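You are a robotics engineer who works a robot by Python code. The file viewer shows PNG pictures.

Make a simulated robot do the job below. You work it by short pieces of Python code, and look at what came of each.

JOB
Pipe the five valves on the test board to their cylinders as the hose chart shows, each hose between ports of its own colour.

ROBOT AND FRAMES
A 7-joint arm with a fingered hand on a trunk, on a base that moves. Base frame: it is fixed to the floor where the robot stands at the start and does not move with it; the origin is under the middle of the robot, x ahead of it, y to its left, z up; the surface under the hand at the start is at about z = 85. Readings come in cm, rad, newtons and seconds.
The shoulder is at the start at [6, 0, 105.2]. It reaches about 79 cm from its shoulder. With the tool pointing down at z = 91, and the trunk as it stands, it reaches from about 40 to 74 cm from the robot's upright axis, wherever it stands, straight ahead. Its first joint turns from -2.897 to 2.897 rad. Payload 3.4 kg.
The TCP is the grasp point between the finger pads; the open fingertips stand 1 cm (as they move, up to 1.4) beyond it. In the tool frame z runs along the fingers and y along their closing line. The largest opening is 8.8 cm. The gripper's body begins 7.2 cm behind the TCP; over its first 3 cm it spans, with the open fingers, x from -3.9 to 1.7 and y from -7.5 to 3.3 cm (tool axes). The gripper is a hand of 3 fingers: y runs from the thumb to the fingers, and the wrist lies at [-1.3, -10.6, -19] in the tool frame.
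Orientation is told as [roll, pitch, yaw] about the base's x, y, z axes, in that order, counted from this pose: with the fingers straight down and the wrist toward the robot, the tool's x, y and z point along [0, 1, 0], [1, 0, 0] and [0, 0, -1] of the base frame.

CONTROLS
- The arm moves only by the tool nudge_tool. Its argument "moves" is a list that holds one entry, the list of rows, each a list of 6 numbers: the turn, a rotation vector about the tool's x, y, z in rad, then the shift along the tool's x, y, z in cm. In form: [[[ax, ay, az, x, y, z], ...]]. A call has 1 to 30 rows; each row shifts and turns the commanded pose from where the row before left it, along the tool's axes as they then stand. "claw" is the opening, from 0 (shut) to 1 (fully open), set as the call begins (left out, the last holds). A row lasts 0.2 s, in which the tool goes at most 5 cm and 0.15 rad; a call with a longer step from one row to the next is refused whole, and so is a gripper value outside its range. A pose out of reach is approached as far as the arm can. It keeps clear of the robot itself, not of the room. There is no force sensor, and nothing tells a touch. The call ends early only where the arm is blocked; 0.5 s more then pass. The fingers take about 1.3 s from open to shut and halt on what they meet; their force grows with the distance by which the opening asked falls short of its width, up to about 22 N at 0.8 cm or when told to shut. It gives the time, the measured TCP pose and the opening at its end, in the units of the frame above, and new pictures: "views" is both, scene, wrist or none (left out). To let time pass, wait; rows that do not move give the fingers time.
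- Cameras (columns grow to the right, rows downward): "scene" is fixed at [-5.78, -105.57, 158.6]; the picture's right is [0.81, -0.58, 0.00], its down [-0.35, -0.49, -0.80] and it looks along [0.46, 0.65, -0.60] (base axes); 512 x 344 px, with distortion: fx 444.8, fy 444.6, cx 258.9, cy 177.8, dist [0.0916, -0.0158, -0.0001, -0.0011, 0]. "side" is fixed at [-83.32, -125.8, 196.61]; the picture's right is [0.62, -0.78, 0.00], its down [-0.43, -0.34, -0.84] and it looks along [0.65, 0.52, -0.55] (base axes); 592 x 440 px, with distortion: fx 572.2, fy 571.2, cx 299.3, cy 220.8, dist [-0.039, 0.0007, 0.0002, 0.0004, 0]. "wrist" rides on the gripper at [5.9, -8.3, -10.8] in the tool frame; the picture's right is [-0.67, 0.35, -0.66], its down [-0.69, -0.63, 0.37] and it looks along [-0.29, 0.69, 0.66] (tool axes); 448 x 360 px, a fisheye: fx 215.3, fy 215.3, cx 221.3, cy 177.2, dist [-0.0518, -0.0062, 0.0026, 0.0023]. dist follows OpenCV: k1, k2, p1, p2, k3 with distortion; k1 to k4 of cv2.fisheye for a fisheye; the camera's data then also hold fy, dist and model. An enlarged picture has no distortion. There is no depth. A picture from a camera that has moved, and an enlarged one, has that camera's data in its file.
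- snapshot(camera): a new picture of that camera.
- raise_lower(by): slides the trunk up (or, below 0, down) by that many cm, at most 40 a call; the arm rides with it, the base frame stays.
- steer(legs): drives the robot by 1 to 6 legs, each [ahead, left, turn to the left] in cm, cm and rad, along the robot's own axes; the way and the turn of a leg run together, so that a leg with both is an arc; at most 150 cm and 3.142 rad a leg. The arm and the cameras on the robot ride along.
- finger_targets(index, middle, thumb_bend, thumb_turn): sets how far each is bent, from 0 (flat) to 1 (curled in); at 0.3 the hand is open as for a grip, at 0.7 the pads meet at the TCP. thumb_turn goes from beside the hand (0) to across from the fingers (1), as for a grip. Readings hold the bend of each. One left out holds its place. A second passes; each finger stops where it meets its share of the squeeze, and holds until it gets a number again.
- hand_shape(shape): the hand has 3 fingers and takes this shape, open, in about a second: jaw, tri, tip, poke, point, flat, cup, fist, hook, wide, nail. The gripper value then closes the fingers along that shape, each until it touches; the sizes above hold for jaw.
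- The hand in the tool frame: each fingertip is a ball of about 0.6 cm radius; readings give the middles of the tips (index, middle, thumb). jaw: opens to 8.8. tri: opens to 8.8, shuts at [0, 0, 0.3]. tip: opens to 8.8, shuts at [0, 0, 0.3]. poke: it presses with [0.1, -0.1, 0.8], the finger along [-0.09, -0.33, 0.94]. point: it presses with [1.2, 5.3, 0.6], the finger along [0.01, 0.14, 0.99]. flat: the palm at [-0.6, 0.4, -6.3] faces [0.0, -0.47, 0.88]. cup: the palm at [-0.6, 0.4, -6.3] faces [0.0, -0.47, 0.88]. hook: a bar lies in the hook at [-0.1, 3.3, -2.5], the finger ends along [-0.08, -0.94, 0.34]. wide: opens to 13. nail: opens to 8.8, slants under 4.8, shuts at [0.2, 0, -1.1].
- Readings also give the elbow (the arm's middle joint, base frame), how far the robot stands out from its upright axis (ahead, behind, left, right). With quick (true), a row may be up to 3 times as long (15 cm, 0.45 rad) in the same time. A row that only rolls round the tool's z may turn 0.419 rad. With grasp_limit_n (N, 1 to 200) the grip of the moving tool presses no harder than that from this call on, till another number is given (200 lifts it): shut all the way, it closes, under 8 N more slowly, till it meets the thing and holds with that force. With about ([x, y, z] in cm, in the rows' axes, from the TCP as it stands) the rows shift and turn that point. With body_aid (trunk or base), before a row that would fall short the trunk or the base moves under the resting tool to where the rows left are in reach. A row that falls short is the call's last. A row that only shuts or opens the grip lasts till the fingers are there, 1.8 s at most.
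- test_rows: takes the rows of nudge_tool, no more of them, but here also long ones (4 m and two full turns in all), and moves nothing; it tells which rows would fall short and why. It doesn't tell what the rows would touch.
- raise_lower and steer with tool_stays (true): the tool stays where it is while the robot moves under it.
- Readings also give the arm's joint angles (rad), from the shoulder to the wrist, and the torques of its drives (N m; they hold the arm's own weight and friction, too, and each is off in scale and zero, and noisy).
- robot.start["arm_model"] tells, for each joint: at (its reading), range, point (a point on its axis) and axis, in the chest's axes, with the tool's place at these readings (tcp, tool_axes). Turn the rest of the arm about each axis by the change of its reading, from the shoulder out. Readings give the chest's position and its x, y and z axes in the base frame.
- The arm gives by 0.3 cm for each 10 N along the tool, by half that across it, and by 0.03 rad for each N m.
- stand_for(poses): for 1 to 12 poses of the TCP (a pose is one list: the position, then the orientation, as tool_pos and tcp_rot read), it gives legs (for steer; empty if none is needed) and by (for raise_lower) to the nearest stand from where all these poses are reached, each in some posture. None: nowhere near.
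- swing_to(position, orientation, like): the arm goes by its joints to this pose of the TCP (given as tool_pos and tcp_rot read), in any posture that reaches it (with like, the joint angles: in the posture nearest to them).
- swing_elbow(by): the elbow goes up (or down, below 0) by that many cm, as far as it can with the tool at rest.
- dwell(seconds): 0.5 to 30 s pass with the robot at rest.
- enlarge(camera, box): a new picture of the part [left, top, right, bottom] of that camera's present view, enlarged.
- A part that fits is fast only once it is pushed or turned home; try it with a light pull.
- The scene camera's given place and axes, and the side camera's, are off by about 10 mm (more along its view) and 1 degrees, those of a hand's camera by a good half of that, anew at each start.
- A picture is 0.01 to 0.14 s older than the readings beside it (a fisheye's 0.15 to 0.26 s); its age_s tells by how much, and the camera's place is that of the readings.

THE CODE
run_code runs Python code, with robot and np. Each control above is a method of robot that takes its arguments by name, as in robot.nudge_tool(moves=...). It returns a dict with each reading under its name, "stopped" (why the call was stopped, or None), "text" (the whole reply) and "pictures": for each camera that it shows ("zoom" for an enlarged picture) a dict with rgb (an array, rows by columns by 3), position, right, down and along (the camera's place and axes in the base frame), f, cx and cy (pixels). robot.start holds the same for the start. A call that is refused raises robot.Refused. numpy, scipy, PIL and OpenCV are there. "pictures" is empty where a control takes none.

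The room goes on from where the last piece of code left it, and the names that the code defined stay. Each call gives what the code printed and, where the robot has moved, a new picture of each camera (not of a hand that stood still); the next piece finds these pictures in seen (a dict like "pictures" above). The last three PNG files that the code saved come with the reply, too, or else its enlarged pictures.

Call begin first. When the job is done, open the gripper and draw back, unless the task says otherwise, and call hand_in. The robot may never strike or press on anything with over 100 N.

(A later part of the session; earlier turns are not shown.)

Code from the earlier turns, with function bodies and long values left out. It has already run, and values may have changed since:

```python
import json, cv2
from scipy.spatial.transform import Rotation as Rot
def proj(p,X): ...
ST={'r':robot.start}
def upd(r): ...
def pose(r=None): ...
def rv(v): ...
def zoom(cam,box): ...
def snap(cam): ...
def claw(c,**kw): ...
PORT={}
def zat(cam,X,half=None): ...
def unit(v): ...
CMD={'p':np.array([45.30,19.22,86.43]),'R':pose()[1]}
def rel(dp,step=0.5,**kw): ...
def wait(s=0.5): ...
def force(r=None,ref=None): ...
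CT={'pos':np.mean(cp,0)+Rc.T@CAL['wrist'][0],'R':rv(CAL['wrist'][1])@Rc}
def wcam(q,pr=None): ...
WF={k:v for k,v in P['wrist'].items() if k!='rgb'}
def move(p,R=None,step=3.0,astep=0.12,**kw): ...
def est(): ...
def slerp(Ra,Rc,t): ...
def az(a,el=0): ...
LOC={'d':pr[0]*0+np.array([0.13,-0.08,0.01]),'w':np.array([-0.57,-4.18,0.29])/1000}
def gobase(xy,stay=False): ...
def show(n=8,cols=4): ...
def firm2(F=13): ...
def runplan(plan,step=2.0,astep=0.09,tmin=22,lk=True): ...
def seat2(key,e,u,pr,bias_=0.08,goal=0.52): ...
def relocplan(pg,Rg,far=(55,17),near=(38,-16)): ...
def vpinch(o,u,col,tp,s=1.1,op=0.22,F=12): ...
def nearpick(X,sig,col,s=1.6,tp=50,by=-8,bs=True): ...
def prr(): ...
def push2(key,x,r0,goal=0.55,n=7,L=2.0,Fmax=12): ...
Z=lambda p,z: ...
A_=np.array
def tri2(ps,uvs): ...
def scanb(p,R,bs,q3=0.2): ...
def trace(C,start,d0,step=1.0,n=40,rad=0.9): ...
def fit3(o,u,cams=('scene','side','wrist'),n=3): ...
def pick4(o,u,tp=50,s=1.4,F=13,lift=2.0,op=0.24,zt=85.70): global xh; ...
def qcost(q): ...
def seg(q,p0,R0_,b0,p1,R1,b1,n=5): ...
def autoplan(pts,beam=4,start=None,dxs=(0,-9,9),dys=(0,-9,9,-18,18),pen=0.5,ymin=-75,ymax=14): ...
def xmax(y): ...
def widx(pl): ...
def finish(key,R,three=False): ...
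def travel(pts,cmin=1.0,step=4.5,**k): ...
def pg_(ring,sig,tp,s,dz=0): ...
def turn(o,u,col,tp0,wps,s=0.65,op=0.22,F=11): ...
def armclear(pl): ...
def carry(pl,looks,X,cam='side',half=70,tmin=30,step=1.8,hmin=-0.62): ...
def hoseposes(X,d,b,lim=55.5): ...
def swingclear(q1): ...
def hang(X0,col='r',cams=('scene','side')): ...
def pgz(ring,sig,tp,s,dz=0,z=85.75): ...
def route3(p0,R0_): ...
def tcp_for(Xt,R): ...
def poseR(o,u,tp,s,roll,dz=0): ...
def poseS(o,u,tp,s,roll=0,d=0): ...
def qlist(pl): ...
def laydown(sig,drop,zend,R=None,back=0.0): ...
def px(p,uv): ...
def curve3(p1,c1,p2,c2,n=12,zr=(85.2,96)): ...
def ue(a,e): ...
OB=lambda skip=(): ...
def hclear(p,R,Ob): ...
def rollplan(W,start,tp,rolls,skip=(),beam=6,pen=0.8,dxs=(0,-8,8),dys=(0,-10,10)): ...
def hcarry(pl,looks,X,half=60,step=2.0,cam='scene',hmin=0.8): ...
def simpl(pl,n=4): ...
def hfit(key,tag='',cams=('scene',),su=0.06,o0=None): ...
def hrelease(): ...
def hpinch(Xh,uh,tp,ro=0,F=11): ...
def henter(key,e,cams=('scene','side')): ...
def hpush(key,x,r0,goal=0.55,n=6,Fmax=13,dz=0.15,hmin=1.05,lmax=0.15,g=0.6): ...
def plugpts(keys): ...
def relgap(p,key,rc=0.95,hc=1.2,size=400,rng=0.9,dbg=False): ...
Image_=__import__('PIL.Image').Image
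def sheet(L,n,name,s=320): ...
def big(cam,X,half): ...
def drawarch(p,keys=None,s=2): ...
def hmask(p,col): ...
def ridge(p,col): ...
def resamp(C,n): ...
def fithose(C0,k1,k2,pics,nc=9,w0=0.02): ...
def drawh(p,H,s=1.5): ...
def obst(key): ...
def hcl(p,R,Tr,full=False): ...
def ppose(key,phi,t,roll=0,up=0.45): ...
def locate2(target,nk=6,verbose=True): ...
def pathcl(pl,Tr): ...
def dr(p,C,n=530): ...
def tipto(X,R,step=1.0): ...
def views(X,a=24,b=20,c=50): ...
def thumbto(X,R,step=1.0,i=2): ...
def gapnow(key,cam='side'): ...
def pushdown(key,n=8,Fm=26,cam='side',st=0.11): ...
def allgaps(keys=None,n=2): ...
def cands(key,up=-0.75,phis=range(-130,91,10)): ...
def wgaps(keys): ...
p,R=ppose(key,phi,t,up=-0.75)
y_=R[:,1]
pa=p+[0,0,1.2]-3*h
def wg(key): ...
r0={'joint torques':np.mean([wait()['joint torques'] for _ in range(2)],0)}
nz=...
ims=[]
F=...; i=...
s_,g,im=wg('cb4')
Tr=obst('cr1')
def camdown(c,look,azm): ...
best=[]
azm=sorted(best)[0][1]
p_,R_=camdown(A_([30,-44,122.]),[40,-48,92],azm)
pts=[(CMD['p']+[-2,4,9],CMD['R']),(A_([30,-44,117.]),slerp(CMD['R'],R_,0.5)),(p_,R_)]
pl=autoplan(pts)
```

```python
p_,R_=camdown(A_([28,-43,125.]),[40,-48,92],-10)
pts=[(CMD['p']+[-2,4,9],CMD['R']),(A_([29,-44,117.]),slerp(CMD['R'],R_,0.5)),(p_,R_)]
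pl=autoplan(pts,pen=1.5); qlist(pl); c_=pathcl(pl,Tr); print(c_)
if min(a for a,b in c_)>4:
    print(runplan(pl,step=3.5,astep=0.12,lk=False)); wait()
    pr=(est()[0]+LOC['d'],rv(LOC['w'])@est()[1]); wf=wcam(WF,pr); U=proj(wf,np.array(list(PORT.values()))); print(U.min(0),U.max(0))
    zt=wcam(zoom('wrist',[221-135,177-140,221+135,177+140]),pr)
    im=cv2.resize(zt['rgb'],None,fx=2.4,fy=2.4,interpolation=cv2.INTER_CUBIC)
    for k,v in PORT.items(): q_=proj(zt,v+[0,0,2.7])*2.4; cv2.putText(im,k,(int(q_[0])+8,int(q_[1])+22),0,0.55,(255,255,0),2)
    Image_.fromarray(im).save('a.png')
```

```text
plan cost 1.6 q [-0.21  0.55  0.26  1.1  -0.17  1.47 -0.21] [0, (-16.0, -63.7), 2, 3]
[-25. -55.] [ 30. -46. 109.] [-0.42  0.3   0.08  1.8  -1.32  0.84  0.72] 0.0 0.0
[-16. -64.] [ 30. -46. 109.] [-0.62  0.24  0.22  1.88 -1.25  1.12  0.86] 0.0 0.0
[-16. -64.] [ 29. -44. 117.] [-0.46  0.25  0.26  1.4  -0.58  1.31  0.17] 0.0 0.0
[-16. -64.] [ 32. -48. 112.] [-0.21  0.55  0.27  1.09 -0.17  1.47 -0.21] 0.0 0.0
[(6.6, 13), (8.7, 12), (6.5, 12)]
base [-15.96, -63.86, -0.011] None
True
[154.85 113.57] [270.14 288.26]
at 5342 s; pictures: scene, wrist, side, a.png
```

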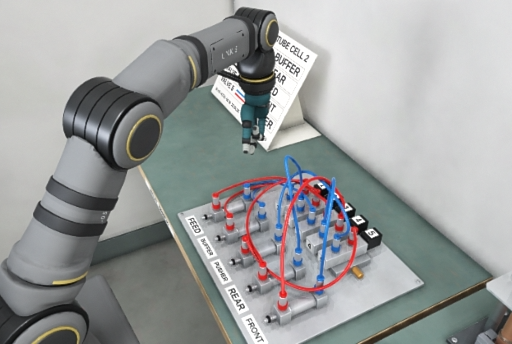

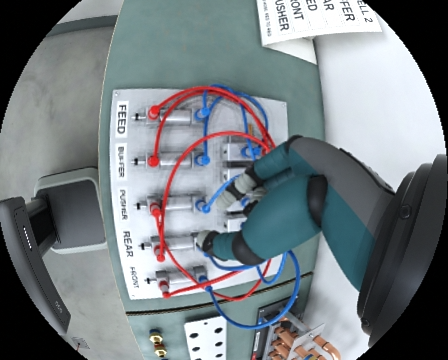

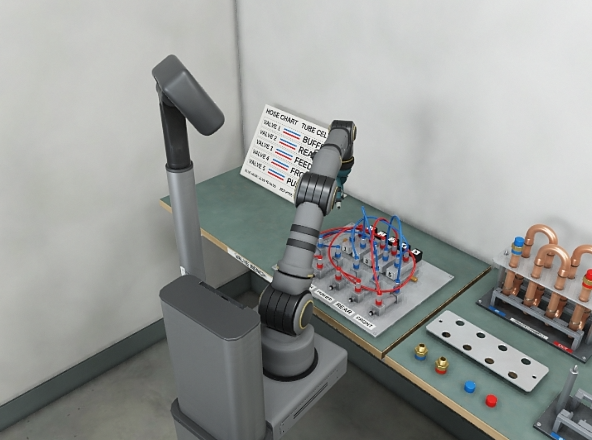

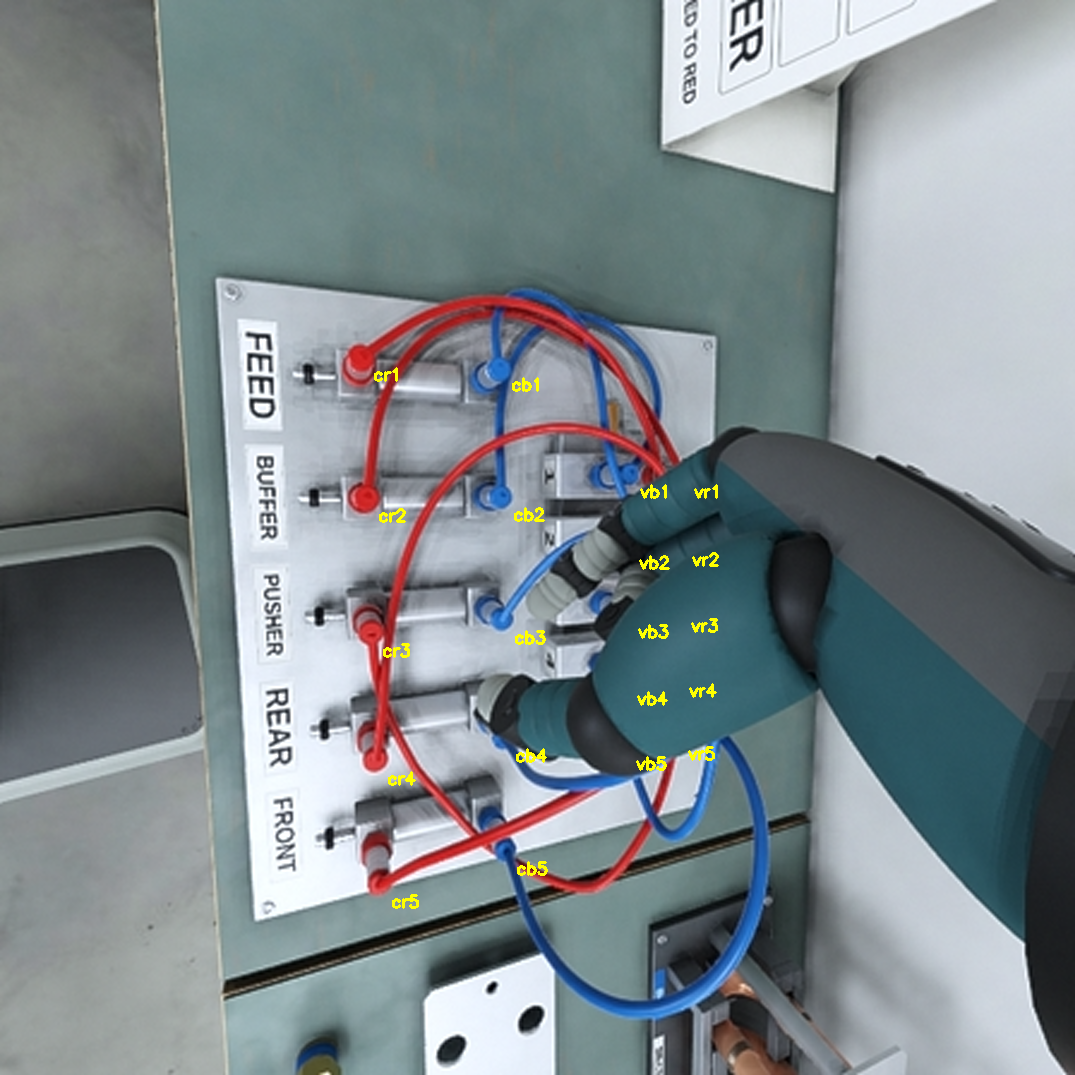

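```python
p_,R_=camdown(A_([36,-42,124.]),[60,-56,92],-20); print(p_,hcl(p_,R_,Tr))
pl=autoplan([(p_,R_)],pen=1.5); qlist(pl); c_=pathcl(pl,Tr); print(c_)
if min(a for a,b in c_)>4:
    print(runplan(pl,step=3.0,astep=0.1,lk=False)); wait()
    pr=(est()[0]+LOC['d'],rv(LOC['w'])@est()[1]); wf=wcam(WF,pr); U=proj(wf,np.array(list(PORT.values()))); print(U.min(0),U.max(0))
    c=proj(wf,[42,-45,93]); 
    zt=wcam(zoom('wrist',[c[0]-85,c[1]-80,c[0]+85,c[1]+80]),pr)
    im=cv2.resize(zt['rgb'],None,fx=2.4,fy=2.4,interpolation=cv2.INTER_CUBIC)
    for k,v in PORT.items(): q_=proj(zt,v+[0,0,2.7])*2.4; cv2.putText(im,k,(int(q_[0])+12,int(q_[1])+26),0,0.55,(255,255,0),2)
    Image_.fromarray(im).save('a.png')
```

```text
[ 43.13 -49.4  113.35] 4.404927887418982
plan cost 1.5 q [ 0.04  0.63  0.12  0.92 -0.28  1.26 -0.44] [(-16.0, -45.8), 1]
[-16. -46.] [ 32. -48. 112.] [ 0.16  0.4   0.19  1.3  -0.09  1.4  -0.63] 0.0 0.0
[-16. -46.] [ 43. -49. 113.] [ 0.04  0.63  0.12  0.92 -0.28  1.26 -0.44] 0.0 0.0
[(3.4, 12)]
at 5342 s; pictures: none, as the robot has not moved
```

```python
p_,R_=camdown(A_([36,-39,126.]),[60,-54,92],-20); print(p_,hcl(p_,R_,Tr))
pl=autoplan([(CMD['p']+[0,3,3],CMD['R']),(p_,R_)],pen=1.5); qlist(pl); c_=pathcl(pl,Tr); print(c_)
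if min(a for a,b in c_)>4:
    print(runplan(pl,step=3.0,astep=0.1,lk=False)); wait()
    pr=(est()[0]+LOC['d'],rv(LOC['w'])@est()[1]); wf=wcam(WF,pr); U=proj(wf,np.array(list(PORT.values()))); print(U.min(0),U.max(0))
    c=proj(wf,[42,-47,93]); 
    zt=wcam(zoom('wrist',[c[0]-85,c[1]-85,c[0]+85,c[1]+85]),pr)
    im=cv2.resize(zt['rgb'],None,fx=2.4,fy=2.4,interpolation=cv2.INTER_CUBIC)
    for k,v in PORT.items(): q_=proj(zt,v+[0,0,2.7])*2.4; cv2.putText(im,k,(int(q_[0])+12,int(q_[1])+26),0,0.55,(255,255,0),2)
    Image_.fromarray(im).save('a.png')
```

```text
[ 42.78 -46.52 115.21] 7.255808118232951
plan cost 1.6 q [-0.13  0.37  0.23  1.25 -0.38  1.3  -0.12] [(-8.4, -54.8), 1, 2]
[ -8. -55.] [ 32. -48. 112.] [ 0.01  0.13  0.24  1.66 -0.05  1.31 -0.41] 0.0 0.0
[ -8. -55.] [ 32. -45. 115.] [-0.05  0.15  0.28  1.54 -0.07  1.41 -0.33] 0.0 0.0
[ -8. -55.] [ 43. -47. 115.] [-0.14  0.37  0.23  1.26 -0.38  1.3  -0.12] 0.0 0.0
[(6.6, 12), (7.0, 12)]
base [-8.59, -54.41, -0.012] None
True
[ 49.39 123.58] [180.35 293.89]
at 5348 s; pictures: scene, wrist, side, a.png
```

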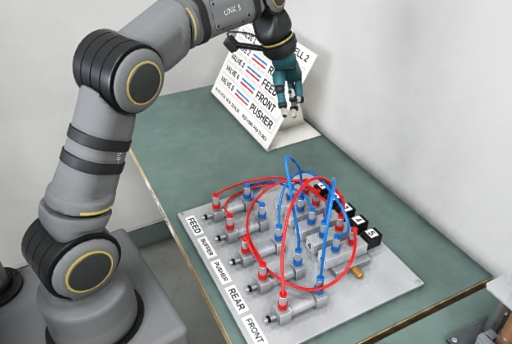

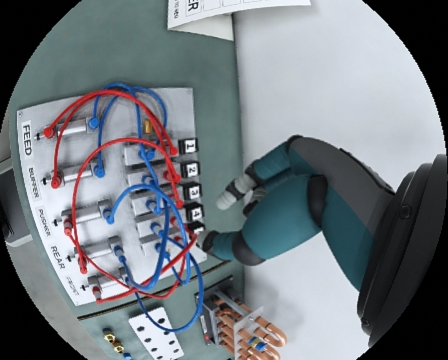

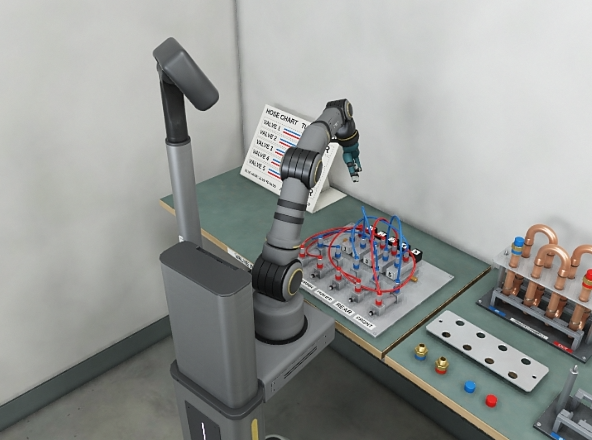

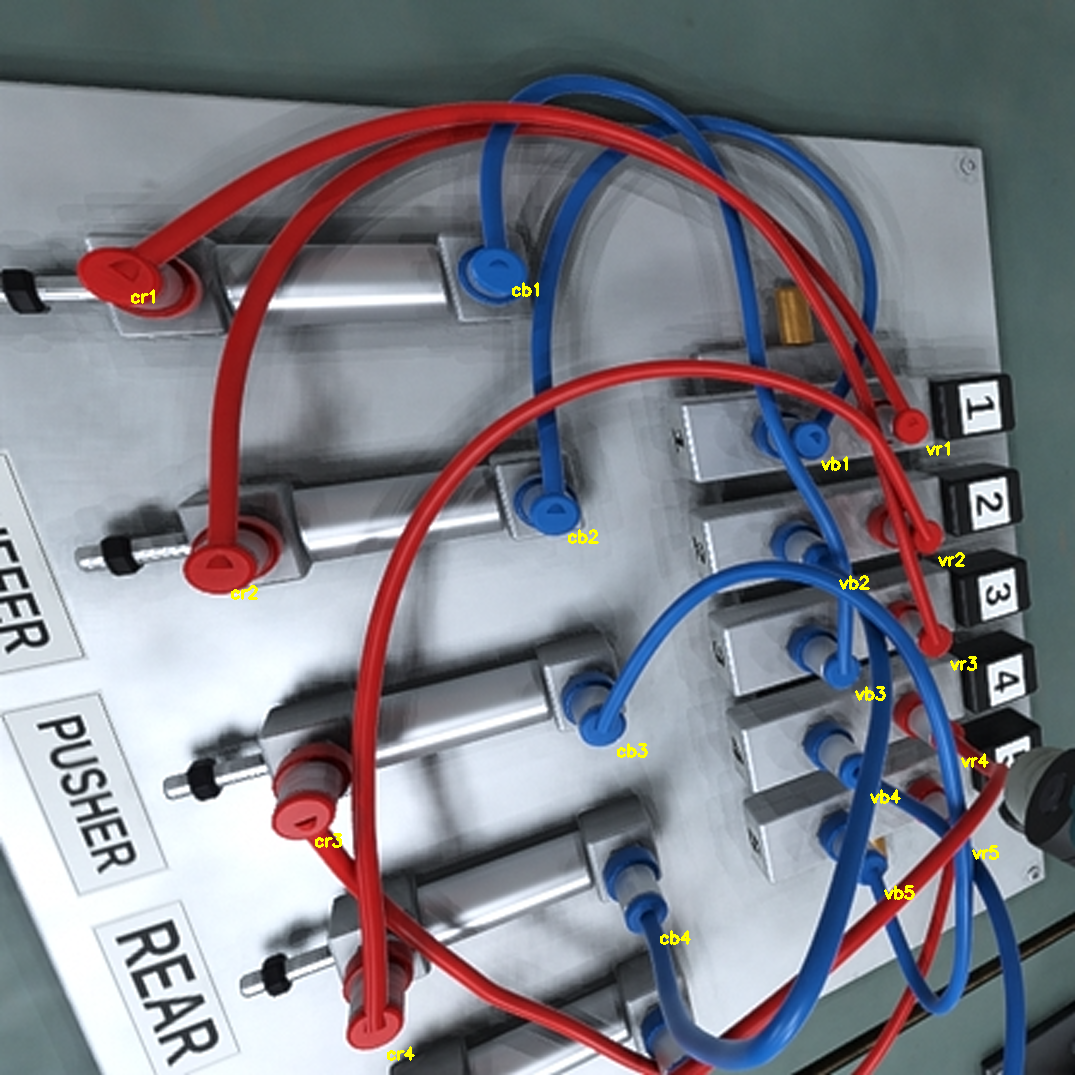

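```python
r=gobase((-28,-30)); print(r['stopped'])
r=gobase((-28,0)); print(r['stopped'],pose()[0])
r=robot.hand_shape(shape='jaw'); upd(r); claw(1.0); wait(3.0); print(ST['r']['width'],pose()[0])
allgaps(n=1)
zc=zat('scene',A_([57,-12,100.]),75)
s0=robot.start['pictures']; now={c:snap(c)['rgb'] for c in ('scene','side')}
Image_.fromarray(cv2.resize(zc['rgb'],None,fx=1.5,fy=1.5,interpolation=cv2.INTER_CUBIC)).save('chart.png')
rows=[np.hstack([cv2.resize(s0[c]['rgb'],(740,int(740*now[c].shape[0]/now[c].shape[1]))),cv2.resize(now[c],(740,int(740*now[c].shape[0]/now[c].shape[1])))]) for c in ('scene','side') if c in s0]
Image_.fromarray(np.vstack(rows)).save('a.png')
```

```text
base [-27.63, -30.28, -0.008] None
None
base [-28.22, -0.44, -0.001] None
None [ 22.85   8.06 115.23]
8.13 [ 22.84   8.23 115.3 ]
cb1  | scene shoulder -0.10 ring -0.09 lat +0.01 (0.40 0.42 0.38)  | side shoulder -0.10 ring -0.09 lat +0.01 (0.42 0.40 0.35)
cb2  | scene shoulder -0.11 ring -0.07 lat +0.00 (0.41 0.40 0.39)  | side shoulder -0.10 ring -0.08 lat +0.00 (0.42 0.41 0.40)
cb3  | scene shoulder -0.11 ring -0.06 lat -0.03 (0.41 0.29 0.37)  | side shoulder -0.10 ring -0.07 lat -0.04 (0.42 0.41 0.36)
cb4  | scene shoulder -0.10 ring -0.07 lat +0.02 (0.40 0.40 0.38)  | side shoulder -0.10 ring -0.09 lat +0.03 (0.22 0.33 0.28)
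cb5  | scene shoulder -0.32 ring -0.01 lat +0.04 (0.22 0.31 0.39)  | side shoulder -0.26 ring -0.02 lat +0.03 (0.19 0.35 0.37)
cr1  | scene shoulder -0.09 ring -0.07 lat -0.01 (0.41 0.43 0.41)  | side shoulder -0.09 ring -0.07 lat -0.01 (0.43 0.45 0.40)
cr2  | scene shoulder -0.07 ring -0.02 lat +0.02 (0.44 0.43 0.39)  | side shoulder -0.07 ring -0.05 lat +0.01 (0.45 0.44 0.41)
cr3  | scene shoulder -0.09 ring -0.05 lat -0.03 (0.42 0.36 0.31)  | side shoulder -0.10 ring -0.08 lat +0.01 (0.44 0.44 0.36)
cr4  | scene shoulder -0.06 ring +0.00 lat -0.01 (0.41 0.43 0.38)  | side shoulder -0.08 ring -0.04 lat -0.03 (0.44 0.44 0.40)
cr5  | scene shoulder -0.11 ring -0.07 lat +0.01 (0.39 0.44 0.41)  | side shoulder -0.09 ring -0.08 lat +0.01 (0.43 0.44 0.29)
vb1  | scene shoulder -0.07 ring -0.00 lat +0.09 (0.19 0.31 0.14)  | side shoulder -0.06 ring +0.00 lat +0.03 (0.25 0.35 0.17)
vb2  | scene shoulder -0.11 ring -0.14 lat -0.04 (0.41 0.40 0.30)  | side shoulder -0.12 ring -0.16 lat -0.01 (0.42 0.42 0.33)
vb3  | scene shoulder -0.09 ring -0.05 lat +0.07 (0.41 0.40 0.37)  | side shoulder -0.08 ring -0.07 lat +0.11 (0.11 0.16 0.27)
vb4  | scene shoulder -0.05 ring -0.01 lat +0.01 (0.30 0.33 0.25)  | side shoulder -0.07 ring -0.04 lat +0.01 (0.41 0.41 0.38)
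vb5  | scene shoulder -0.11 ring -0.07 lat +0.00 (0.41 0.41 0.40)  | side shoulder -0.09 ring -0.08 lat +0.01 (0.39 0.26 0.30)
vr1  | scene shoulder -0.08 ring -0.06 lat +0.07 (0.41 0.16 0.19)  | side shoulder -0.33 ring -0.06 lat -0.03 (0.15 0.18 0.23)
vr2  | scene shoulder -0.07 ring +0.02 lat +0.11 (0.43 0.42 0.23)  | side shoulder -0.03 ring +0.05 lat +0.12 (0.08 0.25 0.13)
vr3  | scene shoulder -0.03 ring -0.06 lat -0.04 (0.06 0.23 0.08)  | side shoulder -0.09 ring -0.08 lat +0.01 (0.44 0.38 0.38)
vr4  | scene shoulder -0.06 ring -0.02 lat +0.05 (0.42 0.42 0.32)  | side shoulder -0.06 ring -0.03 lat +0.07 (0.45 0.41 0.36)
vr5  | scene shoulder -0.06 ring -0.01 lat +0.03 (0.31 0.35 0.34)  | side shoulder -0.05 ring -0.02 lat +0.03 (0.46 0.44 0.21)
at 5366 s; pictures: scene, wrist, side, chart.png, a.png
```

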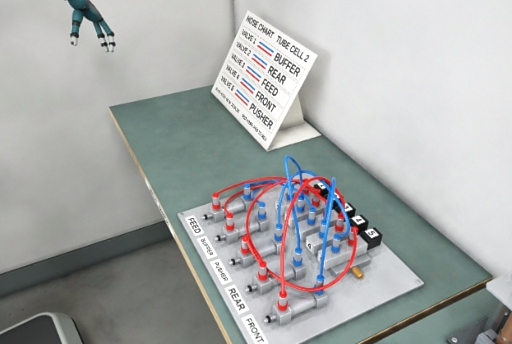

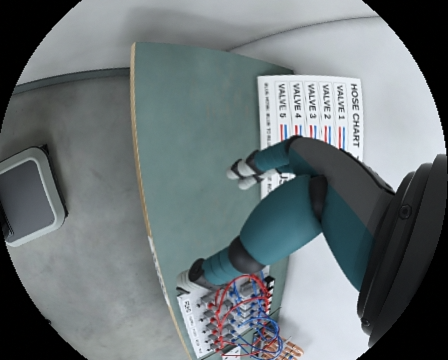

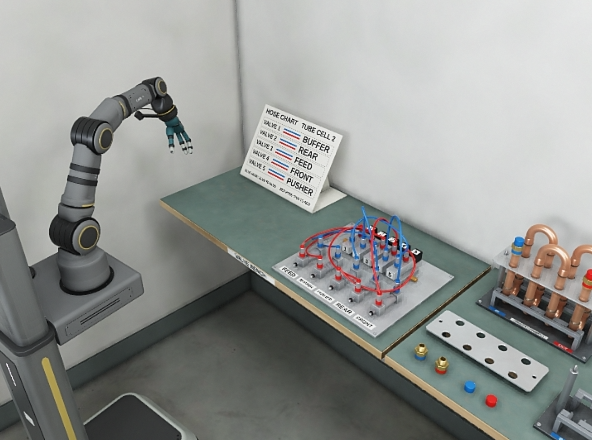

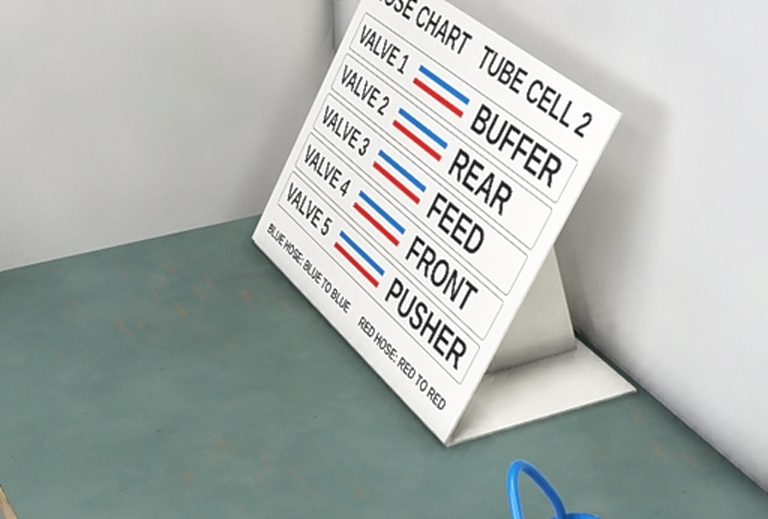

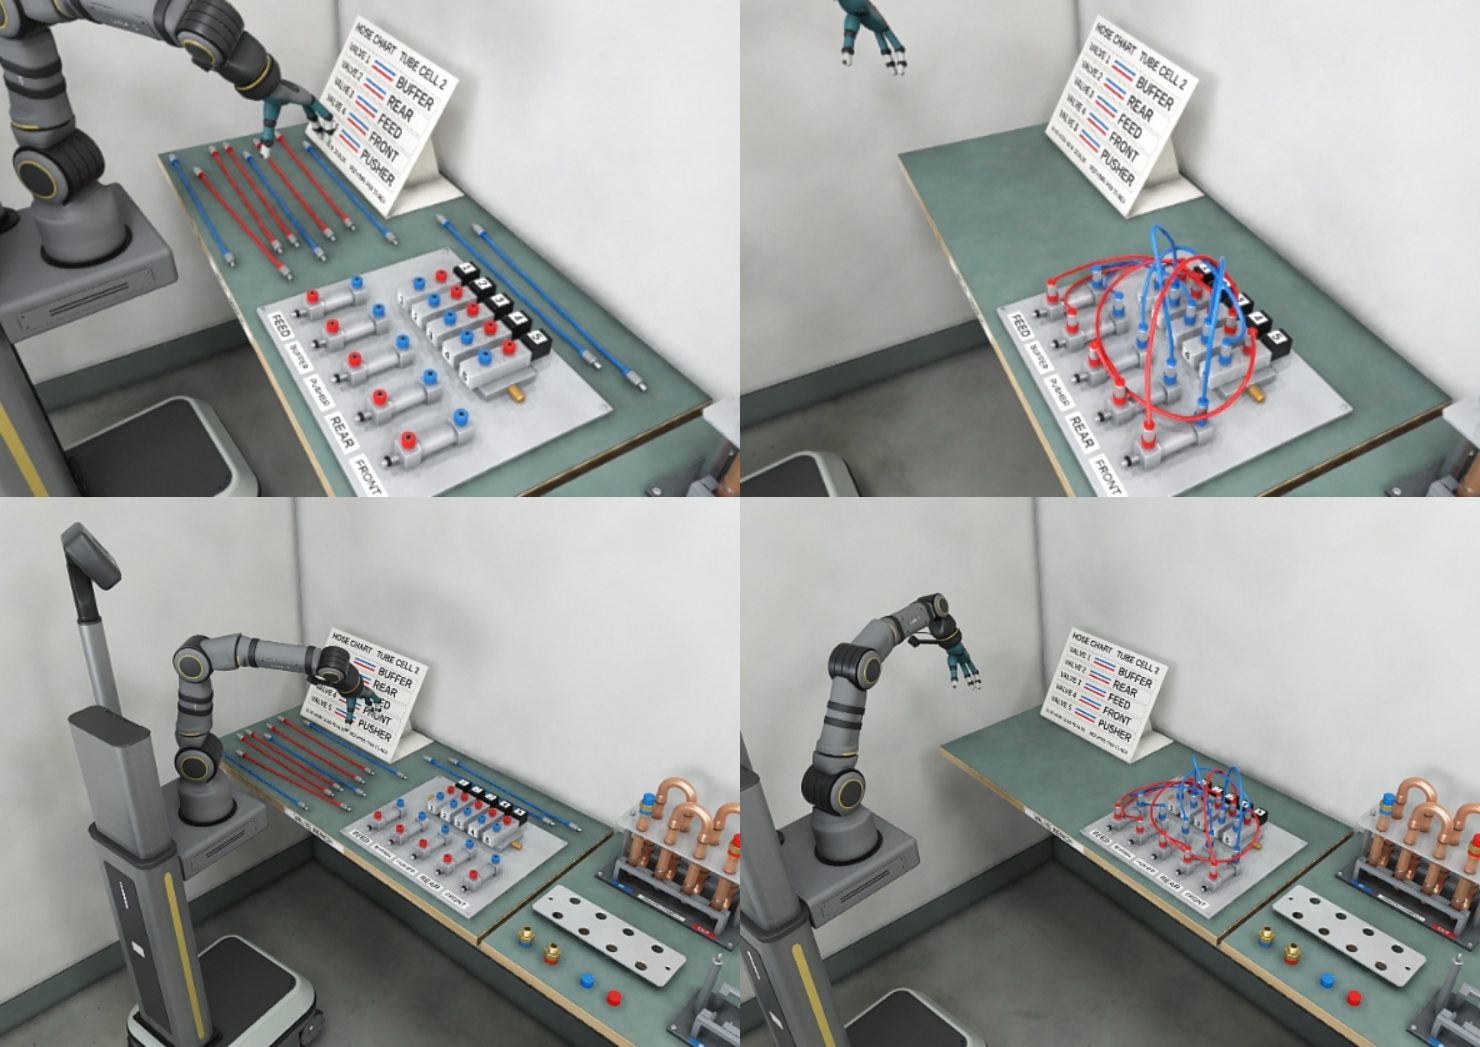

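Request:
hand_in()

```text
Handed in.
```

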